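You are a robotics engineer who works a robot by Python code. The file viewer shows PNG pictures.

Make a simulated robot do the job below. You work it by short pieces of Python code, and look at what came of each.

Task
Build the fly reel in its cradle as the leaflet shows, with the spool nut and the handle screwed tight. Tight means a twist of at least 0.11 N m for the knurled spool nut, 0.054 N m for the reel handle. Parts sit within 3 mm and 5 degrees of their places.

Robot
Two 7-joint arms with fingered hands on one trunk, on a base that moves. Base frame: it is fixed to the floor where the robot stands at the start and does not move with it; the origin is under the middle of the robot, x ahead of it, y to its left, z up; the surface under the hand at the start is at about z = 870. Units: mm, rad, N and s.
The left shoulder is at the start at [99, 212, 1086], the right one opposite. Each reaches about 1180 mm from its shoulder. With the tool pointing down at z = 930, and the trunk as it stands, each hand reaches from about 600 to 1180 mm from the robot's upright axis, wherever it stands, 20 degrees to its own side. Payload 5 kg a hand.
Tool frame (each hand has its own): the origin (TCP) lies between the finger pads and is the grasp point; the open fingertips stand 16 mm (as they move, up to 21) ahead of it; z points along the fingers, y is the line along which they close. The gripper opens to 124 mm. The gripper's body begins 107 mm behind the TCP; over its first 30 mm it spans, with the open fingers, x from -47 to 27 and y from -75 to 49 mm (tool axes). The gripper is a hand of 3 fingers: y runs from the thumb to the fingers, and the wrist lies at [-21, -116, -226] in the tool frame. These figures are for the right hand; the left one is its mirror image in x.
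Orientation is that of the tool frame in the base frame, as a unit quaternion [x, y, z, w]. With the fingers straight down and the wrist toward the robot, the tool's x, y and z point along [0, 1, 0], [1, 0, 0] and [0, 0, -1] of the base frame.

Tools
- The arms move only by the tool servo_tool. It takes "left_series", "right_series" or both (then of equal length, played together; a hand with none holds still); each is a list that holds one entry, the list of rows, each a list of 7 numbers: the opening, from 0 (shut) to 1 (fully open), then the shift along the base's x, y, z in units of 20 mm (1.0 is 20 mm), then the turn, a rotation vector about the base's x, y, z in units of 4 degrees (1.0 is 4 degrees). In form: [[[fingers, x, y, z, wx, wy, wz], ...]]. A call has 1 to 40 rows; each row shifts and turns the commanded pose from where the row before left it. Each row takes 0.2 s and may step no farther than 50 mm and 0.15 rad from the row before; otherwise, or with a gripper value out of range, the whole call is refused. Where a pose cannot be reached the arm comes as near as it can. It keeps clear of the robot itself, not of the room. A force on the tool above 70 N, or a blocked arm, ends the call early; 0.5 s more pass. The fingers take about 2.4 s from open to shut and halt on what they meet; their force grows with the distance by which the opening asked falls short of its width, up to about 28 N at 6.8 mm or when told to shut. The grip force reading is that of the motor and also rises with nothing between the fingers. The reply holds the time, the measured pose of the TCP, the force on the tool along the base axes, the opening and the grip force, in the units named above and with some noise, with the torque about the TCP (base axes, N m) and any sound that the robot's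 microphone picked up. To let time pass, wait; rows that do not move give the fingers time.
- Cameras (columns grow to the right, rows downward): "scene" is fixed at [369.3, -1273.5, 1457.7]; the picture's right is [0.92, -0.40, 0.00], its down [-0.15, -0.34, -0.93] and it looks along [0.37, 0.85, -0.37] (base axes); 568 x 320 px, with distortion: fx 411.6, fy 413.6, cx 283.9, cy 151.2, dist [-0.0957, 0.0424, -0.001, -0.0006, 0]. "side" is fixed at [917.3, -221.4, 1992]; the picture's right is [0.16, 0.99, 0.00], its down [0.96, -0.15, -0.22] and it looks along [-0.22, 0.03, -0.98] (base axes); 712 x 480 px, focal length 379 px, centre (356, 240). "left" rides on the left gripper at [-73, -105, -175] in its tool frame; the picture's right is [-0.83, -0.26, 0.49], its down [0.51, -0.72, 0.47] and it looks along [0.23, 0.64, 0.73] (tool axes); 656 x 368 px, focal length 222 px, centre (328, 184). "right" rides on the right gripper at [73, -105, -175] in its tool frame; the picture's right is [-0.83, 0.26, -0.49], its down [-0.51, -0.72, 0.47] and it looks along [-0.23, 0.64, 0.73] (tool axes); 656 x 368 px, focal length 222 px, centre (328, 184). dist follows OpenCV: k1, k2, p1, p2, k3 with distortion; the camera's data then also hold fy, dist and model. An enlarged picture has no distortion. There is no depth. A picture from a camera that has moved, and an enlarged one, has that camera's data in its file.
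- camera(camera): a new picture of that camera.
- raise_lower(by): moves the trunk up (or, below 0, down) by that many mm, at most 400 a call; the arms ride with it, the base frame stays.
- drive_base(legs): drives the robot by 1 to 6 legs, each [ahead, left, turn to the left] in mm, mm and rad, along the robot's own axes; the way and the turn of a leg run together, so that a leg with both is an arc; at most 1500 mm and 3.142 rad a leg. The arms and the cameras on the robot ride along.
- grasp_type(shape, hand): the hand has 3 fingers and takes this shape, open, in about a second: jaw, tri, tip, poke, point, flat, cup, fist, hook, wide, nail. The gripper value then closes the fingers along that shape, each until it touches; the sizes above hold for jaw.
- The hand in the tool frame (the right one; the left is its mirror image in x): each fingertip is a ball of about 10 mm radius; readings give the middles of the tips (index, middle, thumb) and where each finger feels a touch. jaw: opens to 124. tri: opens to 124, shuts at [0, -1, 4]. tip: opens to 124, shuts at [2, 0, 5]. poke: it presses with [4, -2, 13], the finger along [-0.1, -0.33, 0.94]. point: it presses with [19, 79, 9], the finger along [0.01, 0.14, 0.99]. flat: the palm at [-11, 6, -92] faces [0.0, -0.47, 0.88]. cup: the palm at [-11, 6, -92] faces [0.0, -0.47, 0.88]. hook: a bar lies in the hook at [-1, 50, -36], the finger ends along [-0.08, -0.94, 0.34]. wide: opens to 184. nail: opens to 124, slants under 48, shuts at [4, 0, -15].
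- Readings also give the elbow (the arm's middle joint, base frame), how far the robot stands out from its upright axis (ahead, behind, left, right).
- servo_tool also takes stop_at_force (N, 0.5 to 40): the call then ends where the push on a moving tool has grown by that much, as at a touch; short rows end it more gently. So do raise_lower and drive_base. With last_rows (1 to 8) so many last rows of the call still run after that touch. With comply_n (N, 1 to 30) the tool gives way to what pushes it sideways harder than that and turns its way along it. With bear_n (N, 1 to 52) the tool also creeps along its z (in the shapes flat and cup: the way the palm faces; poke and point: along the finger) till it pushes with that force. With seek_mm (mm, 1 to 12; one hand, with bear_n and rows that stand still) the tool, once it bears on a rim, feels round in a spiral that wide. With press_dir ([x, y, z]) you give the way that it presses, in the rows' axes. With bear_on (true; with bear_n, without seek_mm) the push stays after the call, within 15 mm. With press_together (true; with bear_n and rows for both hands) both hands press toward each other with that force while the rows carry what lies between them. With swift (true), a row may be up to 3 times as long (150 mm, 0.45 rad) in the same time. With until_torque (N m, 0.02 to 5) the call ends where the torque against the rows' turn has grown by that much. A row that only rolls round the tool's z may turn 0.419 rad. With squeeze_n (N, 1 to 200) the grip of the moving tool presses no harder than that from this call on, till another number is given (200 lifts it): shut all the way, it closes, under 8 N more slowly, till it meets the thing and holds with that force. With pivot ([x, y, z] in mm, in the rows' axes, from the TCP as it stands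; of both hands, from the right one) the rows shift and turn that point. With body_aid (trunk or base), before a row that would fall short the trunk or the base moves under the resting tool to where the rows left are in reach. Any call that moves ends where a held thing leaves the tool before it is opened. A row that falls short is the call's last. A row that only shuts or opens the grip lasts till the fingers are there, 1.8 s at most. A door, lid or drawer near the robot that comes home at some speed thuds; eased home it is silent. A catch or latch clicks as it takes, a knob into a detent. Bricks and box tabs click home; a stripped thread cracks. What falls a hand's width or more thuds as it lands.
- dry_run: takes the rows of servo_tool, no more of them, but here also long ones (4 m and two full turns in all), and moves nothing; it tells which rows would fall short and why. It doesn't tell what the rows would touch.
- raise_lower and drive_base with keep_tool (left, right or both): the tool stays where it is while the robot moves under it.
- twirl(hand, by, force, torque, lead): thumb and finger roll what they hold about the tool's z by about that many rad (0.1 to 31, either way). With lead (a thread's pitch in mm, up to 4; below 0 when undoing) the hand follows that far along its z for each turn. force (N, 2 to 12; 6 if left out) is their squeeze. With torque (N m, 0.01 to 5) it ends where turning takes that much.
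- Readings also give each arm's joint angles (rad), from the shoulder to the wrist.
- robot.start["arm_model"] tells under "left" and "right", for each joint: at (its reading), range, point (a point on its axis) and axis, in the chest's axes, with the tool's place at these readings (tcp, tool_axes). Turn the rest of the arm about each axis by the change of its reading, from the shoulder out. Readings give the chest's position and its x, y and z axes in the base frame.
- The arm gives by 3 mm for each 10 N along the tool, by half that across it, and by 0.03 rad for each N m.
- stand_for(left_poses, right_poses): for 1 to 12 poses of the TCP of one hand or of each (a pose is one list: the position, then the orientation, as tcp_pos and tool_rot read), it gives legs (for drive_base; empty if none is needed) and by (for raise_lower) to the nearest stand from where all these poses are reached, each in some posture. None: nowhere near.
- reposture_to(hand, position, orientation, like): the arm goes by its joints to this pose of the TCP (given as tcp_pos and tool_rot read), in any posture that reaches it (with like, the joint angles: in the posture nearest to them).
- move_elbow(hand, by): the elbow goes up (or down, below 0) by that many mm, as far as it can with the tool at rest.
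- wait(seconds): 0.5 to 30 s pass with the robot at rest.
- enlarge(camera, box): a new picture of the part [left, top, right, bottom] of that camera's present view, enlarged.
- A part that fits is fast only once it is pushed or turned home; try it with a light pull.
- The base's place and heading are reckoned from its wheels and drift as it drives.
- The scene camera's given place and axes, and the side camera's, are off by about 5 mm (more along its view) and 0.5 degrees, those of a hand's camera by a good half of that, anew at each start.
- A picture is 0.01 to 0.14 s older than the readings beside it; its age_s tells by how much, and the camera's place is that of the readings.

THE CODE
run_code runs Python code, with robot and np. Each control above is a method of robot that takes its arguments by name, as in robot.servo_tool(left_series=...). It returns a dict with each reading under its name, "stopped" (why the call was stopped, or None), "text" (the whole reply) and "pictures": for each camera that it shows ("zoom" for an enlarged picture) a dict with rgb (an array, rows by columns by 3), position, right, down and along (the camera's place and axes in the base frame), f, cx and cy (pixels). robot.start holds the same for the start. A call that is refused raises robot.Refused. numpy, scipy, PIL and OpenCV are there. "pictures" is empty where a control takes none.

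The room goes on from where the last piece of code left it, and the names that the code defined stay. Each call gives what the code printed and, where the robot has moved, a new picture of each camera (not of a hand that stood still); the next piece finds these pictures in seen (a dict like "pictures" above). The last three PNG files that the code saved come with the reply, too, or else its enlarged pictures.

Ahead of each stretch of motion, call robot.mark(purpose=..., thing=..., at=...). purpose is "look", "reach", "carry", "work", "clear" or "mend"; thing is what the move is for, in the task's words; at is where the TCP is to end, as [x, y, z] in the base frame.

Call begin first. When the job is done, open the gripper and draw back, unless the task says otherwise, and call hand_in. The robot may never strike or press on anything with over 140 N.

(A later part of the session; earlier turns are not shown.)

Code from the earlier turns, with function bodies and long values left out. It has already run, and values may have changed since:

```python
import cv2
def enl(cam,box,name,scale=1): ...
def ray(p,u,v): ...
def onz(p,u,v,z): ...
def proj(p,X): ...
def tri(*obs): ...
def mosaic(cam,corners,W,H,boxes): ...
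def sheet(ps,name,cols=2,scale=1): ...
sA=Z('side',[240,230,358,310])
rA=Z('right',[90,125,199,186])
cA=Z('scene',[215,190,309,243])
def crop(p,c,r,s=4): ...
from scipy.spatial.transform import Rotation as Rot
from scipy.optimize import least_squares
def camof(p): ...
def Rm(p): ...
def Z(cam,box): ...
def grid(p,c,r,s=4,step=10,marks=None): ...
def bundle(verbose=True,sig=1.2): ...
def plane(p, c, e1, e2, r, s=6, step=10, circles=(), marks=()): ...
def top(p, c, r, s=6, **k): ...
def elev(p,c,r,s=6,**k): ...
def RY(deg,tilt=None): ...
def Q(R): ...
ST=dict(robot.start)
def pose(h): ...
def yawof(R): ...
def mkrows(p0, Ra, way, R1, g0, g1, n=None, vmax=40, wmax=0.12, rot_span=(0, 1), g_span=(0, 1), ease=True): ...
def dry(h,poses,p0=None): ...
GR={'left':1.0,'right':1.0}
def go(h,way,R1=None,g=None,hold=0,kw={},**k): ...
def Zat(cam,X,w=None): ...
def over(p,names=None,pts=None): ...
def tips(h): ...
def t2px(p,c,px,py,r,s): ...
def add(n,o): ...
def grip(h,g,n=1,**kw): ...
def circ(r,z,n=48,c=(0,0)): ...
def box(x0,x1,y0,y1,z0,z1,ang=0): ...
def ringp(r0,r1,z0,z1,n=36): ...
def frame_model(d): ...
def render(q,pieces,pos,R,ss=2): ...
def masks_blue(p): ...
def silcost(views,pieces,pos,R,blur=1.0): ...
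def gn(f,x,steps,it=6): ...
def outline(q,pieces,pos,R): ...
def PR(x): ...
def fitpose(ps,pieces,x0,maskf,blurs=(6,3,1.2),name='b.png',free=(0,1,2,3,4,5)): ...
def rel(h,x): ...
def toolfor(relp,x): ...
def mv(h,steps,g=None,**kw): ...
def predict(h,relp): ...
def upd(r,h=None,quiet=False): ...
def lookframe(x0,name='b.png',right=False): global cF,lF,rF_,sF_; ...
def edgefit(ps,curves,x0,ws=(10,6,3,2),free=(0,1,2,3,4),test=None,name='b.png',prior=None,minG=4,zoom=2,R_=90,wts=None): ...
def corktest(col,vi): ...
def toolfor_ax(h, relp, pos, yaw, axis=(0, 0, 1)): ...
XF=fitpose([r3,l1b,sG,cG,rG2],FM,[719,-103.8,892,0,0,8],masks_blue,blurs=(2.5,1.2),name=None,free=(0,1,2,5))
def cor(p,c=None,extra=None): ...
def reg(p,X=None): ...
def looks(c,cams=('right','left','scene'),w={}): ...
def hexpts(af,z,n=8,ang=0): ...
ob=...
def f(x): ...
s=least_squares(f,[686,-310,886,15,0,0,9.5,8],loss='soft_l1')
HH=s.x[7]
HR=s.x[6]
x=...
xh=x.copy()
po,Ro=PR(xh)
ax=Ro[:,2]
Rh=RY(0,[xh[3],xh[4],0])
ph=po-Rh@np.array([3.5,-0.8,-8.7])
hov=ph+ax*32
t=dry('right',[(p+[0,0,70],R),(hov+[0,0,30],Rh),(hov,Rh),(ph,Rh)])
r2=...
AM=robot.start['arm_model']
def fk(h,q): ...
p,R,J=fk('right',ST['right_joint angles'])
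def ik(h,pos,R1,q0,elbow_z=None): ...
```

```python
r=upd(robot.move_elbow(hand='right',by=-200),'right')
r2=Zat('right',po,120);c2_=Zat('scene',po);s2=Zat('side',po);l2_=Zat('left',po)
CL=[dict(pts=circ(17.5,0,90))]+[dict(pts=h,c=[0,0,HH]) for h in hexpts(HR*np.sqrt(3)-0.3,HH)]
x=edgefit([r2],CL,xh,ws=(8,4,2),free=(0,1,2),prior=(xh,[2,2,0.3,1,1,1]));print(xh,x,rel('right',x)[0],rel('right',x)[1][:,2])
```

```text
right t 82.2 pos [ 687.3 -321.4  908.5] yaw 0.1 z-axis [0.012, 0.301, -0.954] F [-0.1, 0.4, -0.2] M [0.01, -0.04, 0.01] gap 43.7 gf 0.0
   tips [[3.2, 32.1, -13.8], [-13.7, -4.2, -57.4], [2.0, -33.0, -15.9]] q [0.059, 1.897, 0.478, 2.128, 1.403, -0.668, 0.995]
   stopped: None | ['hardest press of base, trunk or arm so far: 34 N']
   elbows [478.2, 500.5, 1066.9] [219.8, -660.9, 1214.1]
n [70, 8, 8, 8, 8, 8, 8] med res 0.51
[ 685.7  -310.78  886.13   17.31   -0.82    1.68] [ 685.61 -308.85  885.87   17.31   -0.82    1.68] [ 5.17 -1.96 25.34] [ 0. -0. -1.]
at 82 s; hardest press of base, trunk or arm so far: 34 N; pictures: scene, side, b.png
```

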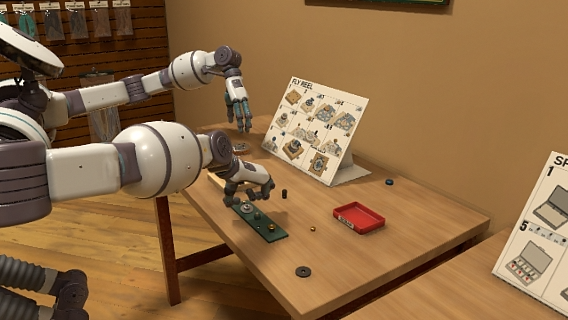

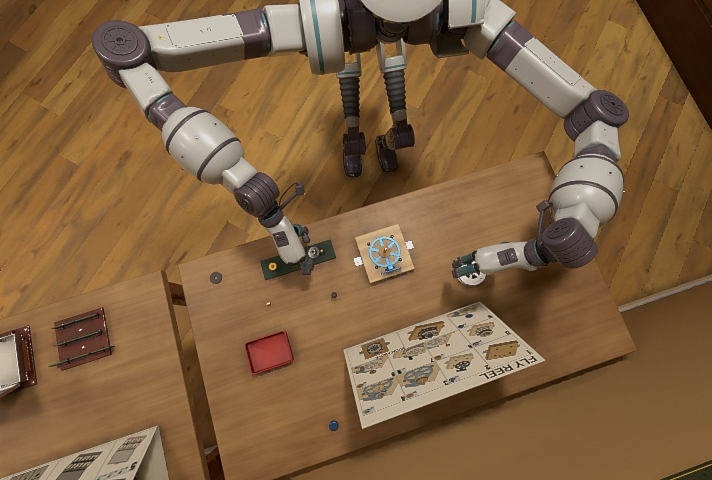

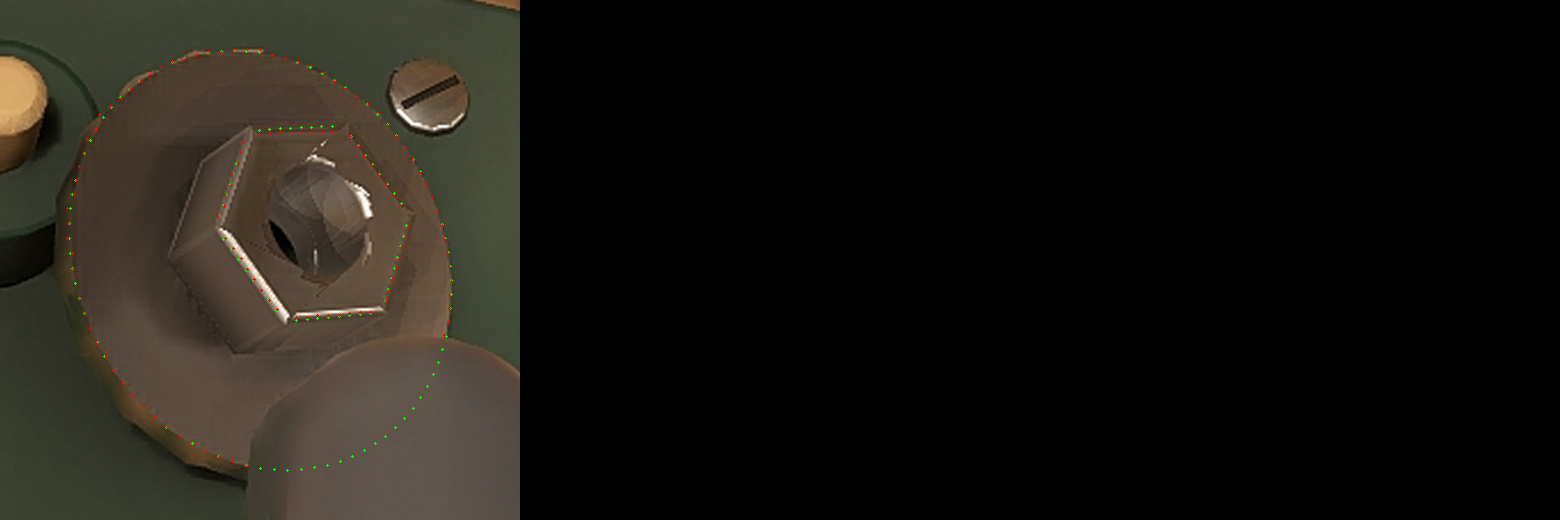

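```python
p,R=pose('right');d=R@(rel('right',x)[0]-np.array([3.5,-0.8,-8.7]))
r=go('right',[p+d],Rh,vmax=9)
def inhand(h,curves,x0,ws=(8,4,2),free=(0,1,2),prior=None,w=110,extra=(),**k):
    z=Zat(h,x0[:3],w);x=edgefit([z]+list(extra),curves,x0,ws=ws,free=free,prior=prior,**k);return z,x
r2,x2=inhand('right',CL,x,prior=(x,[2,2,0.6,1,1,1]));print(x2,rel('right',x2)[0])
c2_=Zat('scene',po);l2_=Zat('left',po)
sheet([r2,crop(c2_,(284,160),60,4),crop(l2_,(328,184),80,4)],'a.png',cols=3)
```

```text
right t 83.6 pos [ 686.7 -308.4  875.1] yaw -0.2 z-axis [0.014, 0.302, -0.953] F [0.3, 0.0, 0.6] M [0.01, 0.0, -0.03] gap 43.7 gf 0.1
   tips [[3.2, 32.1, -13.8], [-13.7, -4.2, -57.4], [2.0, -33.0, -15.9]] q [-0.012, 1.923, 0.473, 2.147, 1.279, -0.616, 1.117]
   stopped: None | ["right joints allow a turn about the tool's z of: [2.618, -0.349]", 'hardest press of base, trunk or arm so far: 34 N']
   elbows [478.2, 500.5, 1066.9] [232.7, -655.9, 1213.8]
n [87, 8, 8, 8, 8, 2, 6] med res 0.72
[ 685.38 -309.81  886.38   17.31   -0.82    1.68] [  2.06  -1.16 -11.19]
at 84 s; hardest press of base, trunk or arm so far: 34 N; pictures: scene, right, side, b.png, a.png
```

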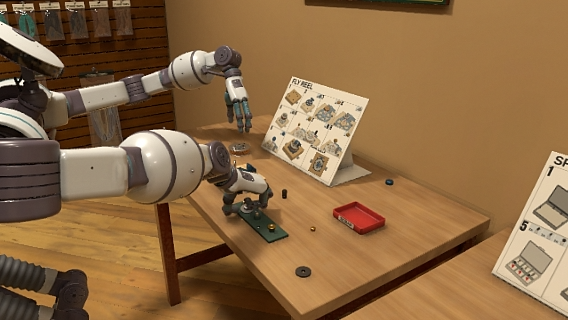

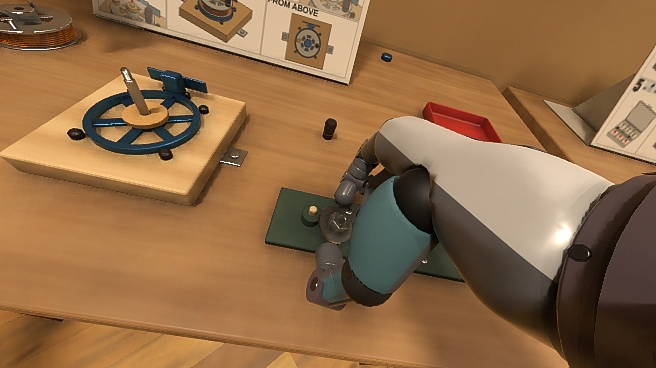

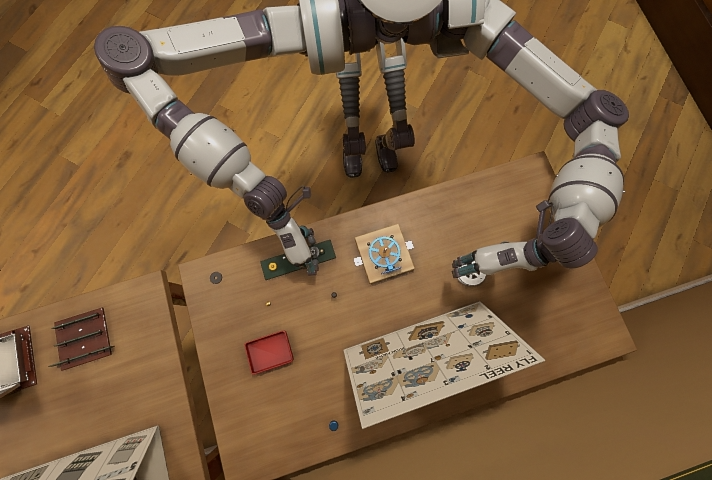

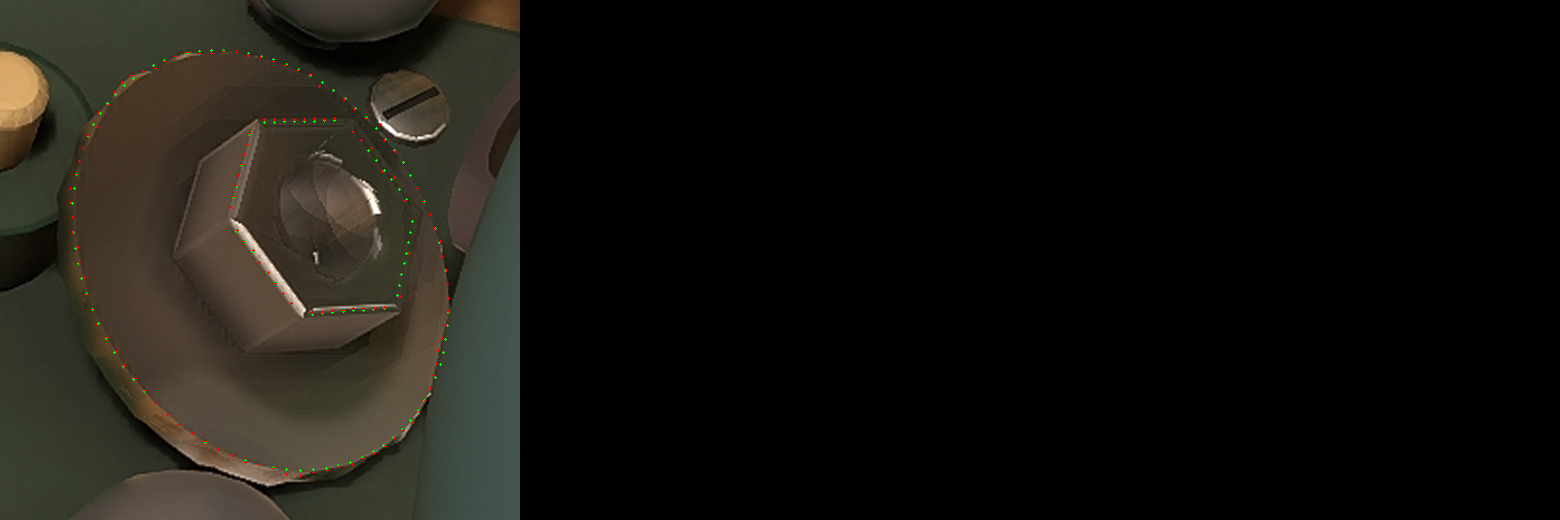

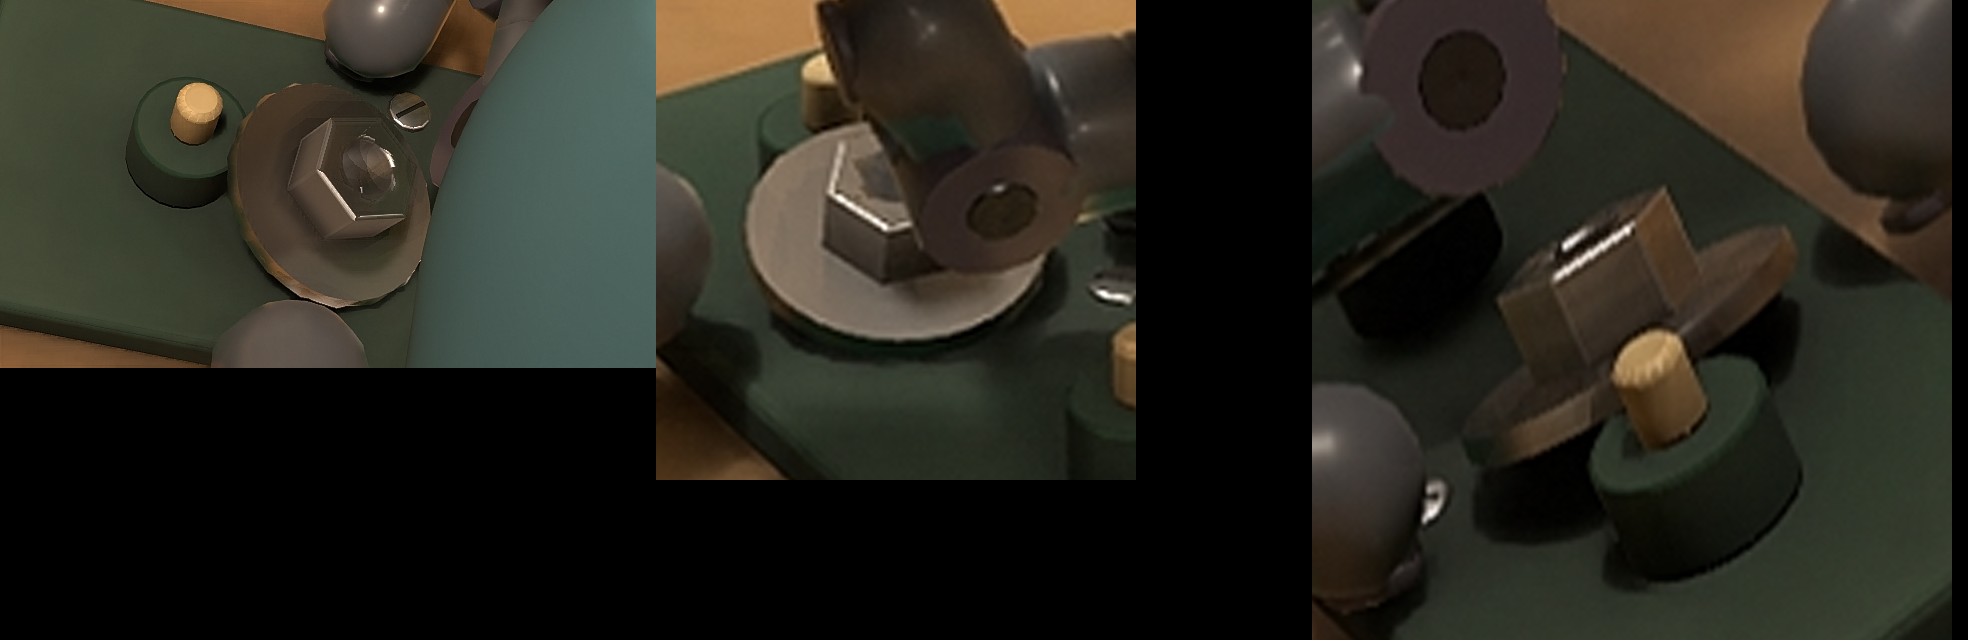

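```python
p,R=pose('right');d=R@(rel('right',x2)[0]-np.array([3.4,-0.8,-8.8]))
r=mv('right',[d*0.5,d*0.5,[0,0,0]],g=0.30)
r2,x2=inhand('right',CL,x2,prior=(x2,[2,2,0.6,1,1,1]));print(x2,rel('right',x2)[0])
c2_=Zat('scene',po);l2_=Zat('left',po)
sheet([r2,crop(l2_,(328,184),90,4)],'a.png',cols=2)
```

```text
right t 84.7 pos [ 683.8 -309.9  876.5] yaw -0.2 z-axis [0.014, 0.302, -0.953] F [0.4, 0.5, -0.2] M [-0.01, -0.02, 0.02] gap 36.7 gf 0.1
   tips [[4.3, 28.8, -13.3], [-13.4, -3.5, -57.7], [2.7, -30.5, -15.8]] q [-0.003, 1.918, 0.471, 2.147, 1.286, -0.621, 1.108]
   stopped: None | ["right joints allow a turn about the tool's z of: [2.618, -0.349]", 'hardest press of base, trunk or arm so far: 34 N']
   elbows [478.2, 500.5, 1066.9] [229.4, -654.9, 1213.0]
n [76, 8, 8, 8, 8, 0, 5] med res 0.55
[ 685.66 -308.43  885.75   17.31   -0.82    1.68] [ 4.19  1.99 -8.34]
at 85 s; hardest press of base, trunk or arm so far: 34 N; pictures: scene, right, side, b.png, a.png
```

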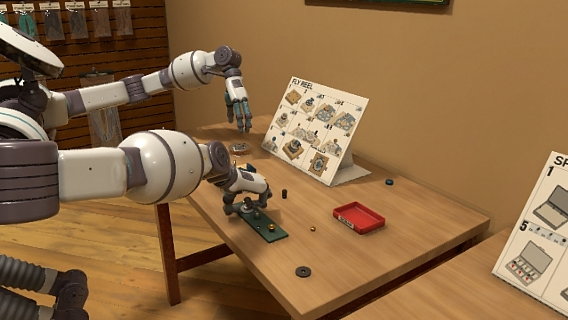

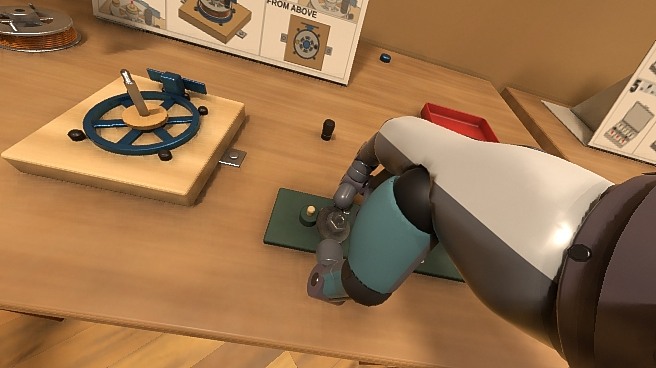

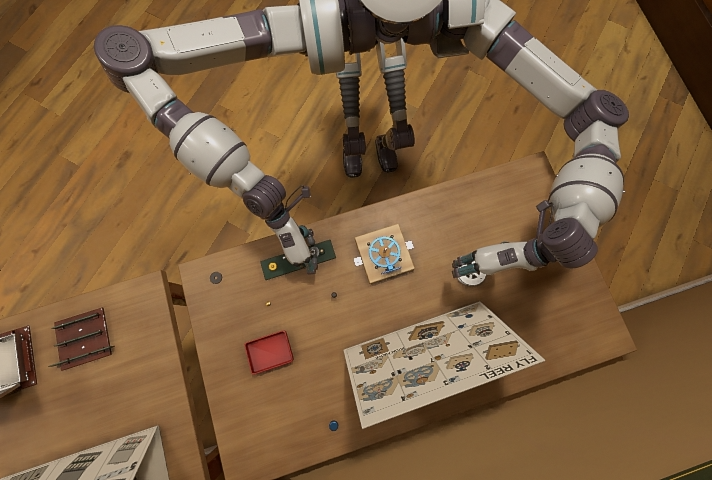

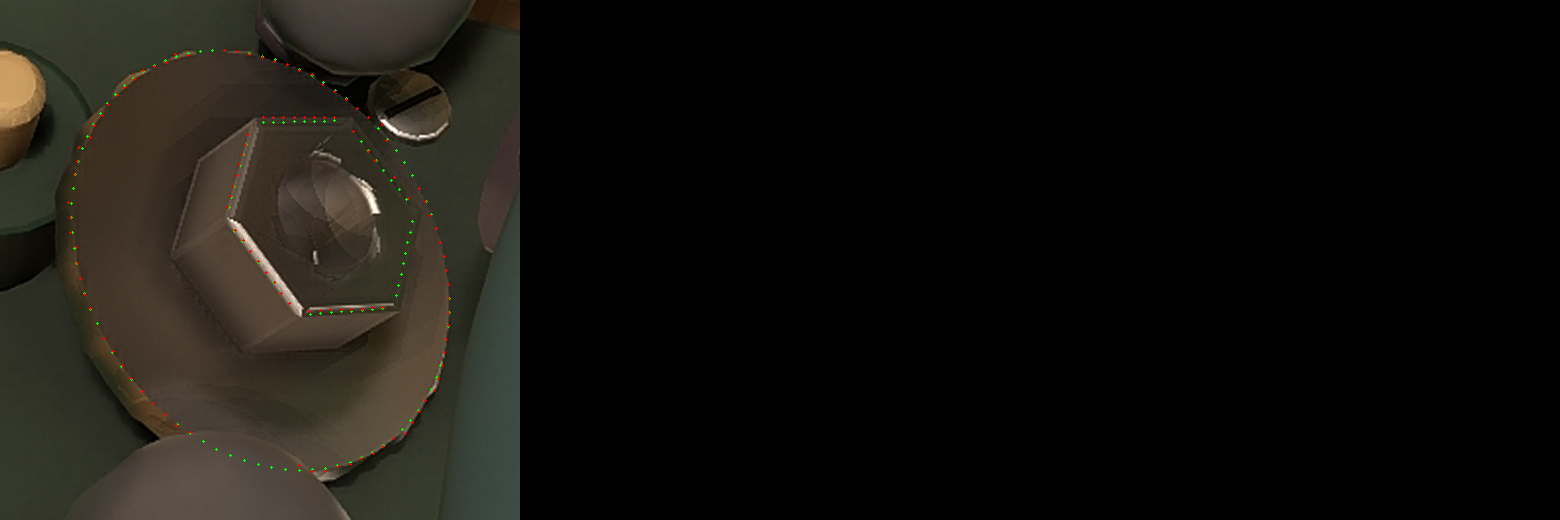

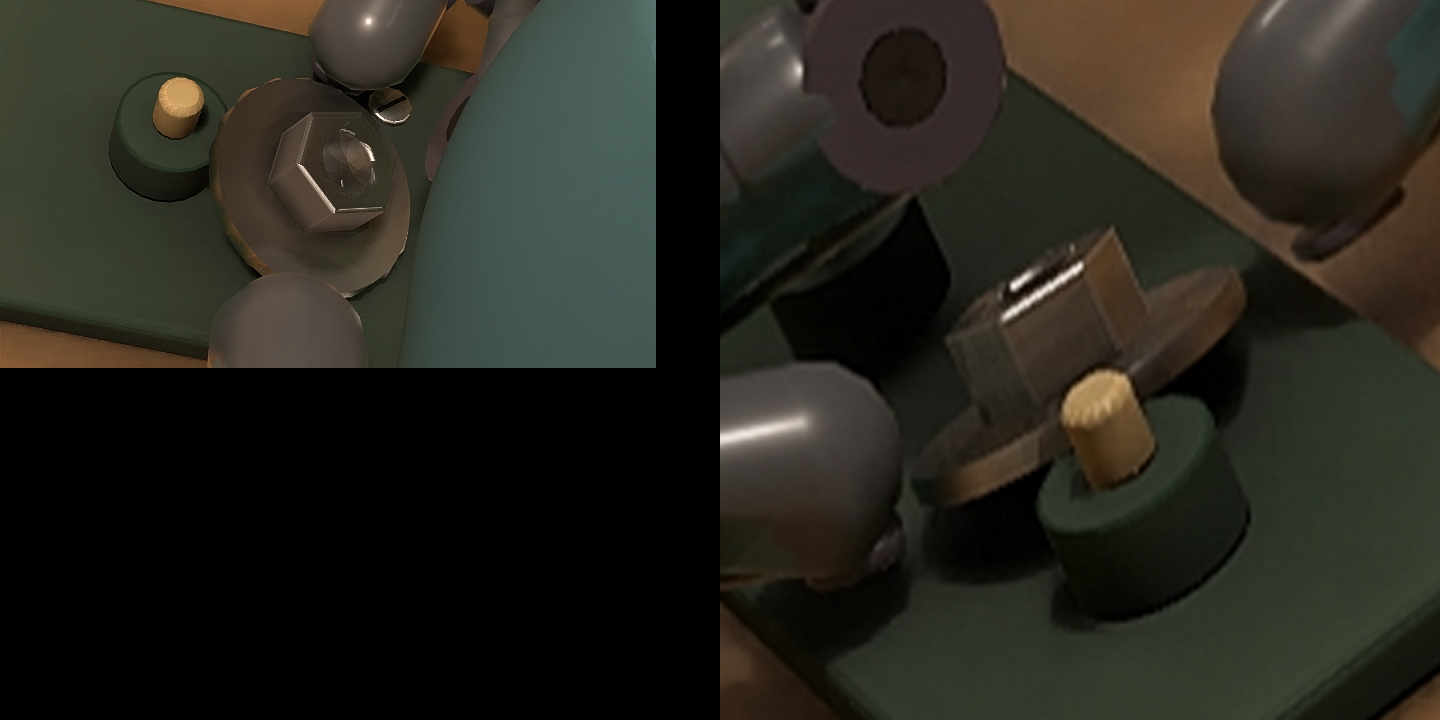

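```python
r=grip('right',0.0,3,squeeze_n=5)
l2_=Zat('left',po);c2_=Zat('scene',po)
r2,x3=inhand('right',CL,x2+[-2.5,0,0,0,0,0],ws=(14,8,4,2),free=range(6),prior=(x2+[-2.5,0,0,0,0,0],[2,2,1,4,4,6]));print(x3,rel('right',x3)[0],rel('right',x3)[1][:,2])
sheet([r2,crop(l2_,(328,184),90,4)],'a.png',cols=2)
```

```text
right t 86.1 pos [ 684.3 -310.4  877.6] yaw -0.2 z-axis [0.017, 0.302, -0.953] F [-0.5, -0.1, 2.0] M [-0.04, 0.0, 0.0] gap 27.7 gf 5.0
   tips [[3.8, 22.7, -13.6], [-14.2, -3.8, -66.4], [3.4, -25.4, -16.3]] q [-0.003, 1.918, 0.471, 2.147, 1.288, -0.623, 1.107]
   stopped: None | ['left_mean force: [-0.03, -0.19, -0.15]', 'right_mean force: [0.03, -0.21, 0.73]', 'right_touch: [[3.2, 17.0, -5.9], -, [2.3, -17.9, -9.5]]', "right joints allow a turn about the tool's z of: [2.618, -0.349]", 'hardest press of base, trunk or arm so far: 34 N']
   elbows [478.2, 500.5, 1066.9] [229.1, -656.6, 1214.3]
n [66, 8, 8, 8, 8, 8, 8] med res 0.51
[ 680.89 -308.02  891.03   20.01    4.11    4.04] [  6.32  -3.2  -12.14] [-0.04  0.09 -1.  ]
at 86 s; hardest press of base, trunk or arm so far: 34 N; pictures: scene, right, side, b.png, a.png
```

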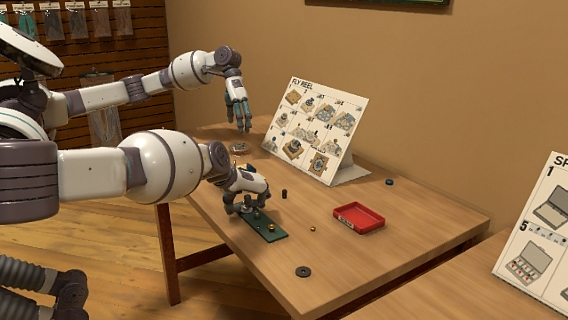

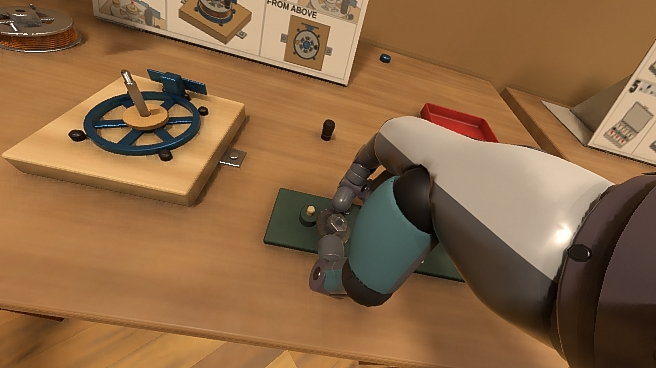

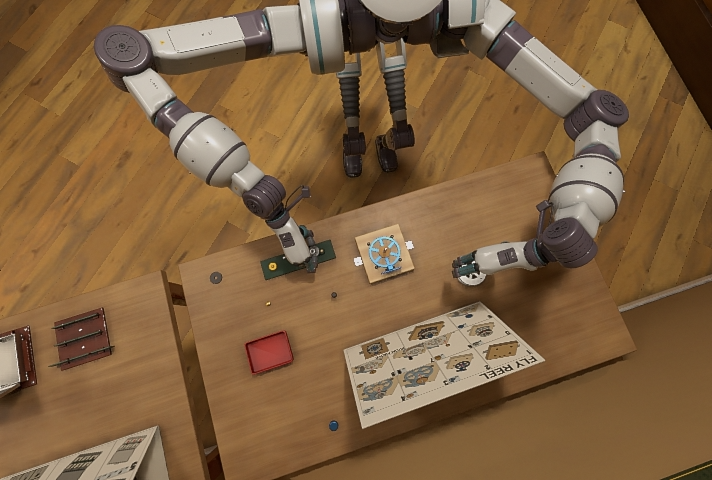

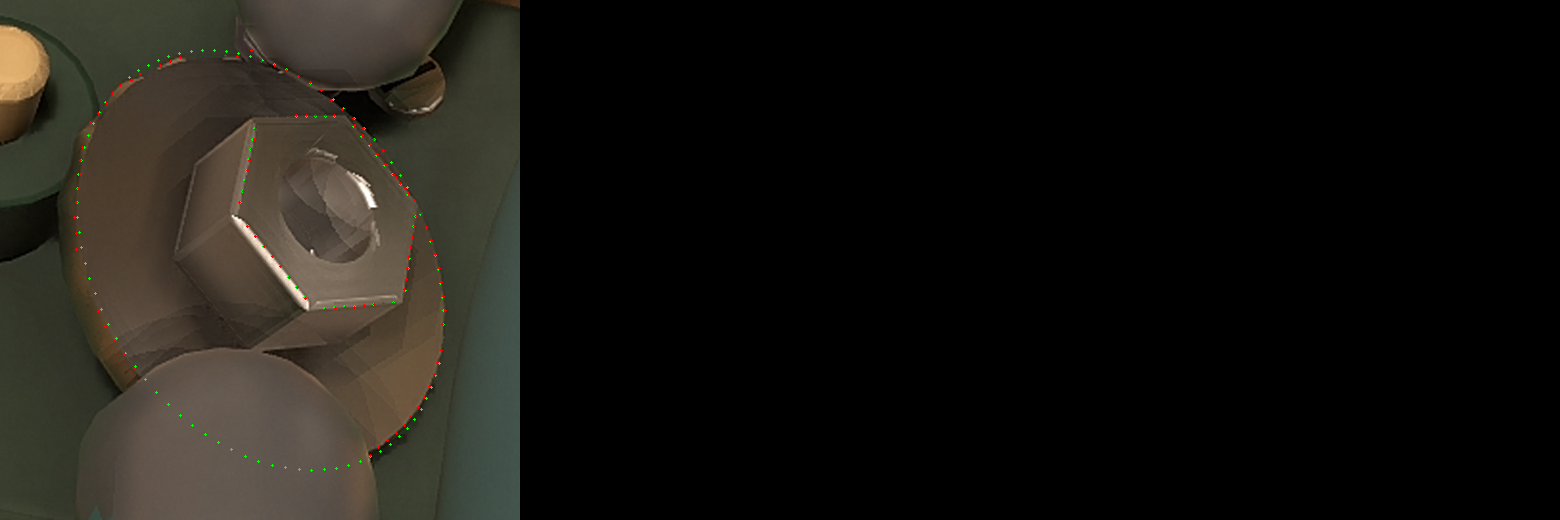

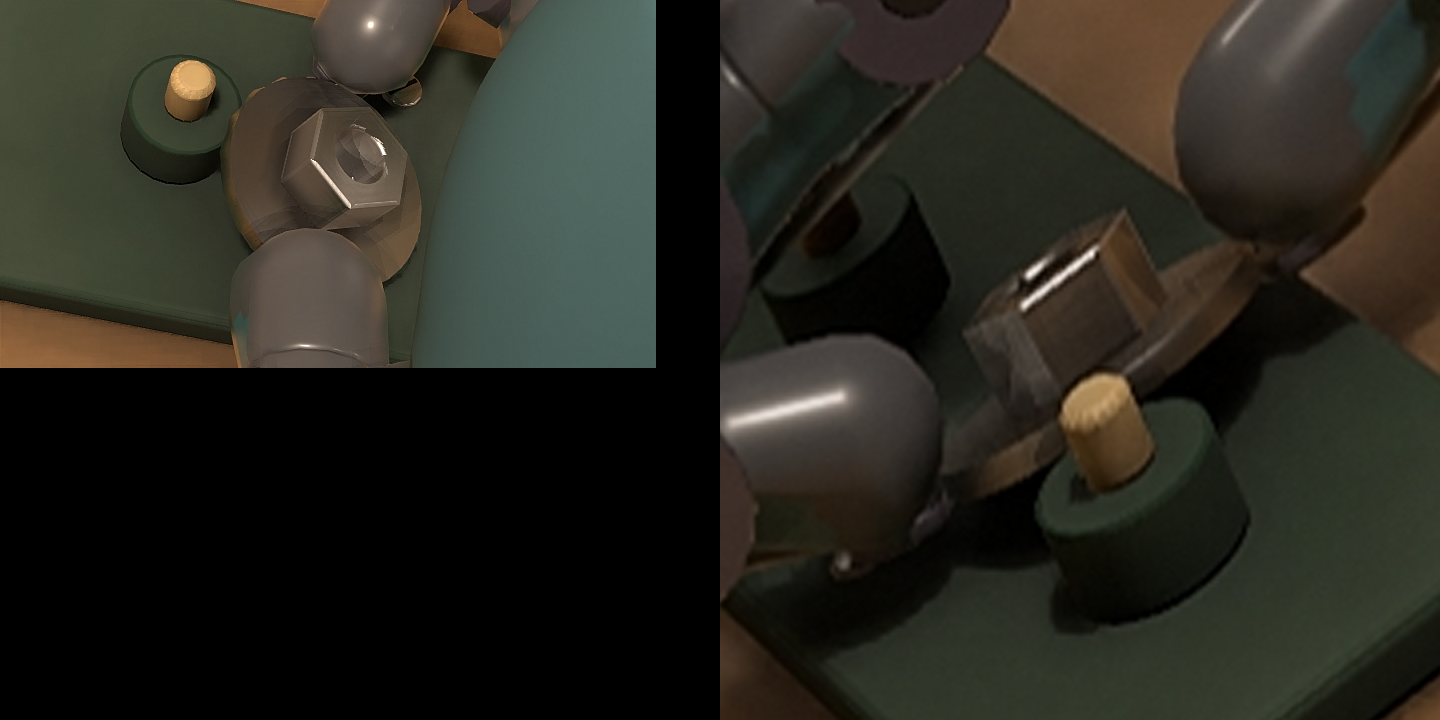

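```python
robot.mark(purpose='carry',thing='hex clutch plate',at=[722,-104,898])
r=mv('right',[[0,-1,3],[0,-1.5,6],[0,-1,8,-2,0,0],[0,0,8,-3,0,2],[0,0,5,-3,0,3],[0,0,0]])
CL_=(np.array([3.8,-1.0,-8.2]),rel('right',x3)[1]);x0=predict('right',CL_)
vs=[Zat('right',x0[:3],110),Zat('left',x0[:3]),Zat('scene',x0[:3]),Zat('side',x0[:3])]
x4=edgefit(vs,CL,x0,ws=(8,4,2),free=range(6),prior=(x0,[2,2,2,4,4,6]));print(x0,x4,rel('right',x4)[0],rel('right',x4)[1][:,2])
```

```text
right t 87.6 pos [ 684.3 -314.4  906.7] yaw 4.8 z-axis [-0.004, 0.161, -0.987] F [0.7, 0.3, -0.7] M [0.01, 0.0, 0.01] gap 27.2 gf 5.0
   tips [[3.8, 22.7, -13.6], [-12.9, -3.2, -68.6], [3.4, -25.0, -16.7]] q [0.061, 1.983, 0.471, 2.142, 1.361, -0.702, 0.963]
   stopped: None | ['right_touch: [[2.9, 16.8, -5.1], -, [1.2, -17.9, -8.5]]', "right joints allow a turn about the tool's z of: [2.443, -3.665]", 'hardest press of base, trunk or arm so far: 34 N']
   elbows [478.2, 500.5, 1066.9] [239.4, -645.9, 1244.9]
n [48, 2, 8, 1, 5, 2, 4, 68, 8, 8, 5, 5, 8, 8, 76, 8, 8, 8, 8, 6, 6, 47, 4, 8, 4, 0, 0, 0] med res 0.93
[ 683.01 -312.07  915.39   19.59    4.02    4.04] [ 684.54 -313.09  913.65   18.15    0.69    5.05] [ 2.38  0.41 -6.65] [-0.15 -0.01 -0.99]
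at 88 s; hardest press of base, trunk or arm so far: 34 N; pictures: scene, right, side, b.png
```

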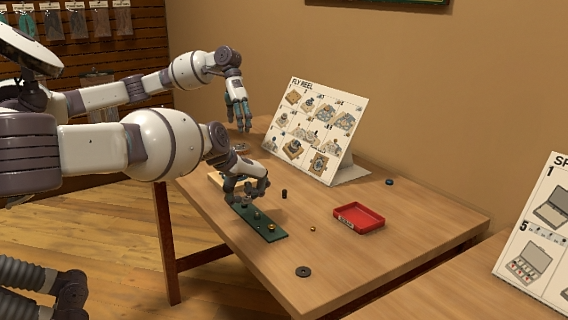

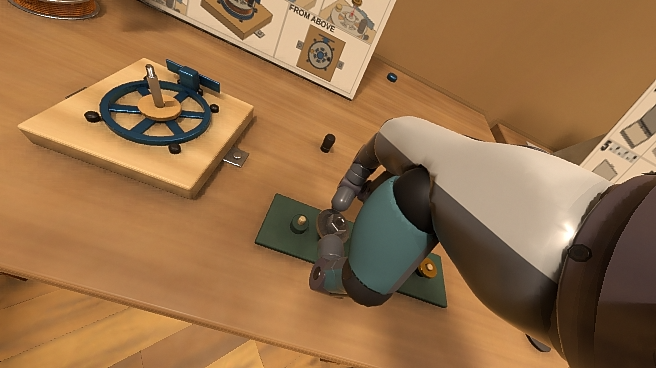

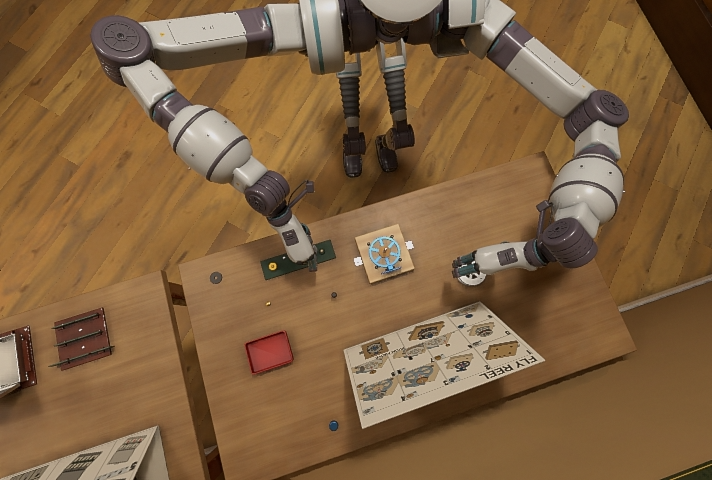

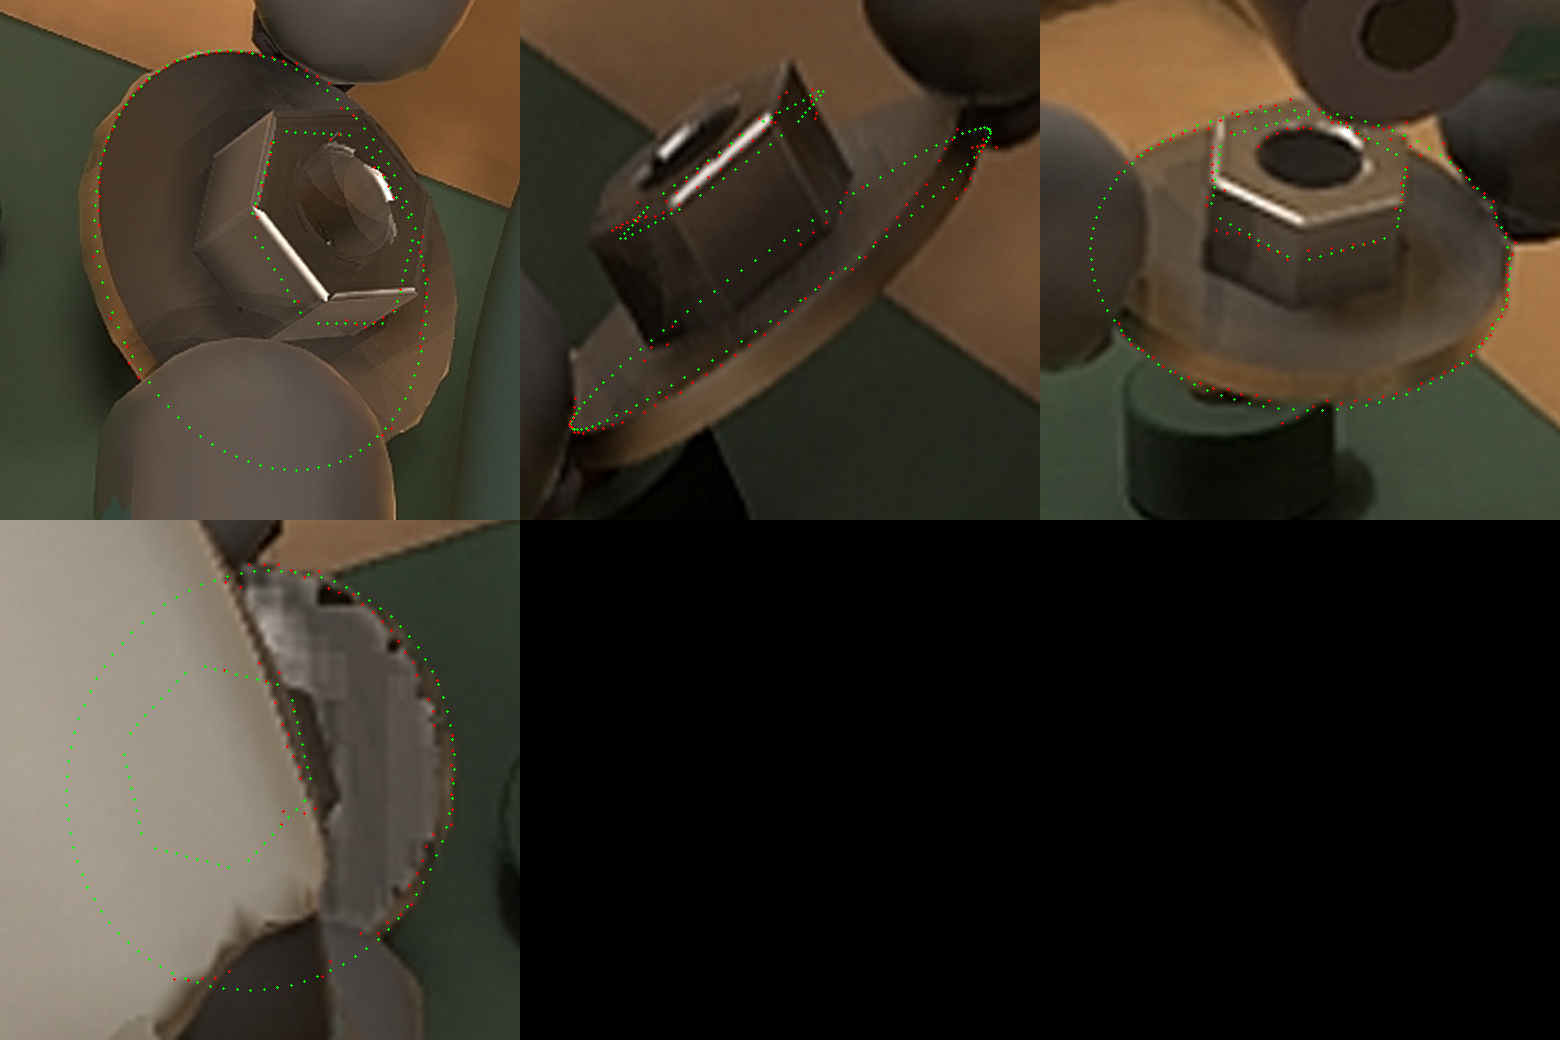

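```python
CL_=(np.array([3.8,-1.0,-8.5]),Rh.T@PR(x3)[1]);x0=predict('right',CL_)
def vis_clutch(X,q,po,Ro):
    # hide rim points behind the hex or at the fingers
    L=(X-po)@Ro;o=(q['position']-po)@Ro;ok=np.ones(len(X),bool)
    for hgt in (2,5,8.4):
        t=(hgt-L[:,2])/(o[2]-L[:,2]);Y=L+t[:,None]*(o-L);ok&=~((np.hypot(Y[:,0],Y[:,1])<9.6)&(t>0))
    for c in [tips('right')[i] for i in (0,2)]:
        d=q['position']-X;d/=np.linalg.norm(d,axis=1)[:,None];w=c-X;s=(w*d).sum(1);ok&=~((np.linalg.norm(w-s[:,None]*d,axis=1)<10.5)&(s>-3))
    return ok
CL=[dict(pts=circ(17.5,0,90),vis=vis_clutch)]+[dict(pts=h,c=[0,0,HH]) for h in hexpts(HR*np.sqrt(3)-0.3,HH)]
x4=edgefit(vs[:3],CL,x0,ws=(10,6,4,2),free=range(6),prior=(x0,[2,2,2,4,4,6]));print(x0,x4,rel('right',x4)[0],rel('right',x4)[1][:,2])
```

```text
n [59, 7, 2, 0, 8, 0, 1, 51, 5, 0, 7, 7, 8, 6, 44, 8, 8, 8, 8, 8, 8] med res 0.79
[ 683.02 -312.11  915.69   11.45    5.27    8.57] [ 684.74 -313.32  914.12    4.5     4.53    8.56] [ 2.22  0.6  -7.15] [ 0.08  0.08 -0.99]
at 88 s; hardest press of base, trunk or arm so far: 34 N; pictures: b.png
```

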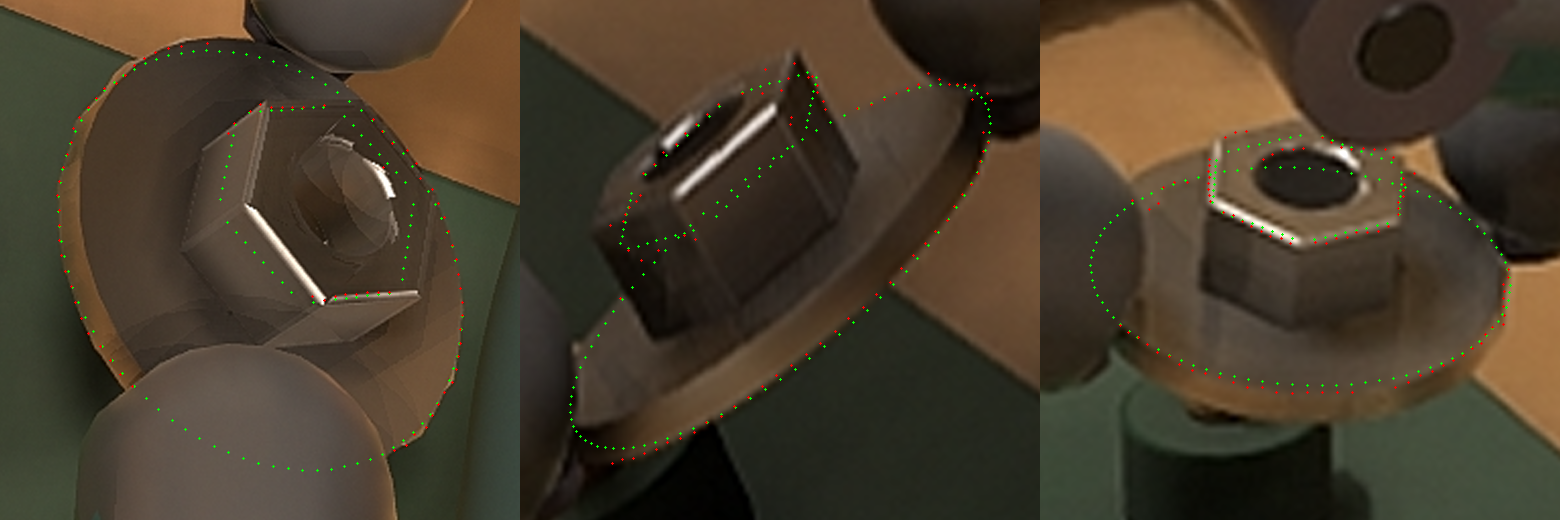

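```python
def dispmap(p,curves,x):
    po,Ro=PR(x);allu=np.concatenate([proj(cor(p),cv['pts']@Ro.T+po) for cv in curves]);c=(allu.max(0)+allu.min(0))/2;rad=max((allu.max(0)-allu.min(0)).max()*0.62,30);sc=520/(2*rad)
    return lambda L:[tuple((np.array([a%520,b%520])-260)/sc+c) for a,b in L]
def hexfit(ob,x0,shift=True):
    def f(y):
        po,Ro=PR(y);r=[]
        for i,(p,tp,bt) in enumerate(ob):
            sh=y[6+2*(i-1):8+2*(i-1)] if i>0 else np.zeros(2);mm=np.linalg.norm(p['position']-po)/p['f']
            for z,L in ((HH,tp),(0,bt)):
                uv=proj(cor(p),circ(HR,z,6)@Ro.T+po)+sh/mm
                for u in L: d=uv-u;r.append(d[np.argmin((d**2).sum(1))])
        r.append(y[6:]/(0.7 if shift else 0.01));return np.concatenate(r)
    s=least_squares(f,np.r_[x0,np.zeros(2*len(ob)-2)],loss='soft_l1');print('res',np.abs(s.fun).mean().round(2),'shifts',s.x[6:]);return s.x[:6]
m0,m1,m2=[dispmap(v,CL,x4) for v in vs[:3]]
ob=[(vs[0],m0([(266,101),(246,205),(323,302),(419,293),(432,196),(357,99)]),m0([(183,247),(203,152),(353,342)])),
(vs[1],m1([(797,50),(780,104),(674,200),(595,230)]),m1([(858,168),(840,218),(736,305),(656,341)])),
(vs[2],m2([(1216,142),(1210,197),(1300,242),(1399,222),(1406,158)]),m2([(1200,280),(1291,328),(1392,303)]))]
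x5=hexfit(ob,x0);CL_=rel('right',x5);print(x5,CL_[0],CL_[1][:,2])
def show(ps,curves,x,name='b.png',size=520):
    po,Ro=PR(x);ims=[]
    for p in ps:
        q=cor(p);allu=np.concatenate([proj(q,cv['pts']@Ro.T+po) for cv in curves]);c=(allu.max(0)+allu.min(0))/2;rad=max((allu.max(0)-allu.min(0)).max()*0.62,30);sc=520/(2*rad)
        o=cv2.warpAffine(q['rgb'],np.array([[sc,0,260-c[0]*sc],[0,sc,260-c[1]*sc]]),(520,520),flags=cv2.INTER_CUBIC)
        for u in allu: cv2.circle(o,tuple(np.round((u-c)*sc+260).astype(int).tolist()),1,(0,255,0),-1)
        ims.append(o)
    sheet(ims,name,cols=3)
show(vs[:3],CL,x5)
```

```text
res 0.48 shifts [-0.5   0.13 -0.63 -0.08]
[ 685.01 -313.72  915.49   10.75    5.26    8.15] [ 2.02  0.85 -8.57] [-0.03  0.08 -1.  ]
at 88 s; hardest press of base, trunk or arm so far: 34 N; pictures: b.png
```

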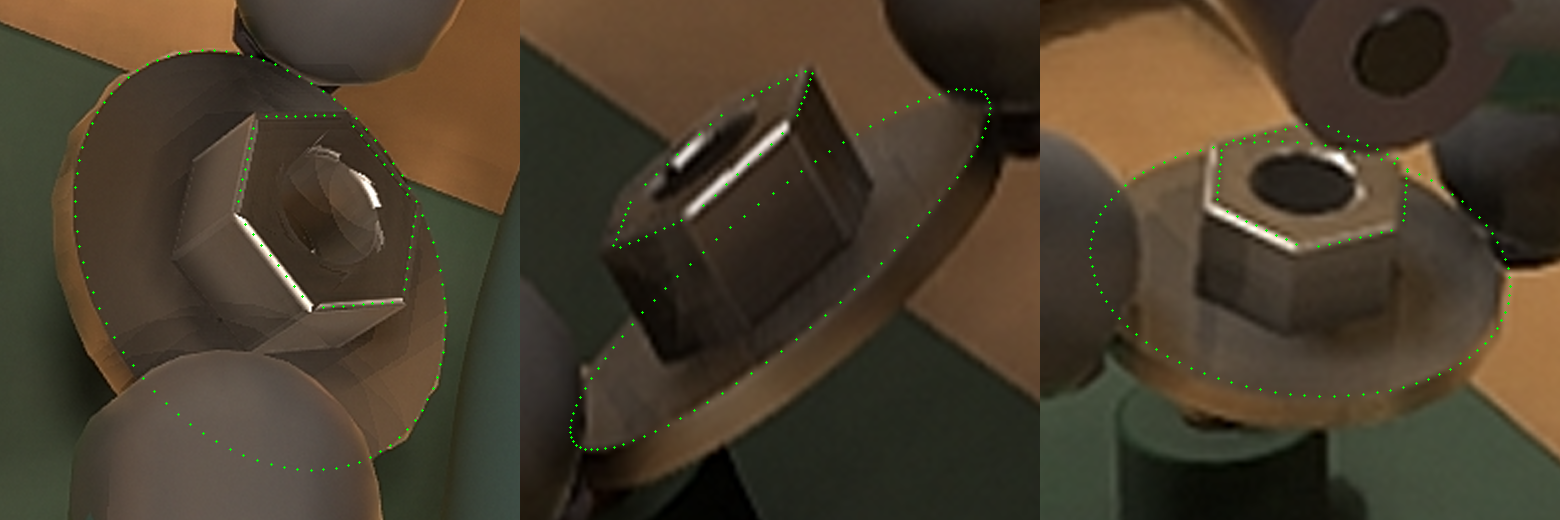

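```python
CL_=(np.array([2.6,0.1,-8.6]),CL_[1])
pg,Rg=toolfor(CL_,[XF[0],XF[1],954,0,0,68]);print(pg,yawof(Rg),Rg[:,2])
p,R=pose('right')
r=go('right',[p+[0,10,55],pg+[0,-45,45],pg],Rg,vmax=28,wmax=0.11,hold=1)
x0=predict('right',CL_)
vs=looks(x0[:3]-[0,0,10],w={'right':140})
show(vs,CL,x0);print(x0)
```

```text
[ 721.83 -104.09  945.52] 65.21546632683433 [ 0.07  0.06 -1.  ]
right t 90.9 pos [ 723.  -103.7  946. ] yaw 65.2 z-axis [0.063, 0.064, -0.996] F [-0.6, 0.7, -0.5] M [-0.01, -0.03, 0.0] gap 26.7 gf 5.0
   tips [[4.4, 24.1, -14.5], [-12.9, -3.2, -68.6], [2.8, -26.7, -15.5]] q [-0.356, 2.286, 0.972, 1.923, 2.1, -0.613, -0.365]
   stopped: None | ['right_touch: [[3.5, 17.3, -5.6], -, [1.4, -18.6, -7.5]]', "right joints allow a turn about the tool's z of: [0.349, -1.571]", 'hardest press of base, trunk or arm so far: 34 N']
   elbows [478.2, 500.5, 1066.9] [392.5, -552.5, 1257.6]
right reg mm [0.88 0.36]
left reg mm [0.81 1.66]
scene reg mm [ 0.7  -0.02]
[ 720.14 -103.06  954.49    0.08    0.18   68.03]
at 91 s; hardest press of base, trunk or arm so far: 34 N; pictures: scene, right, side, b.png
```

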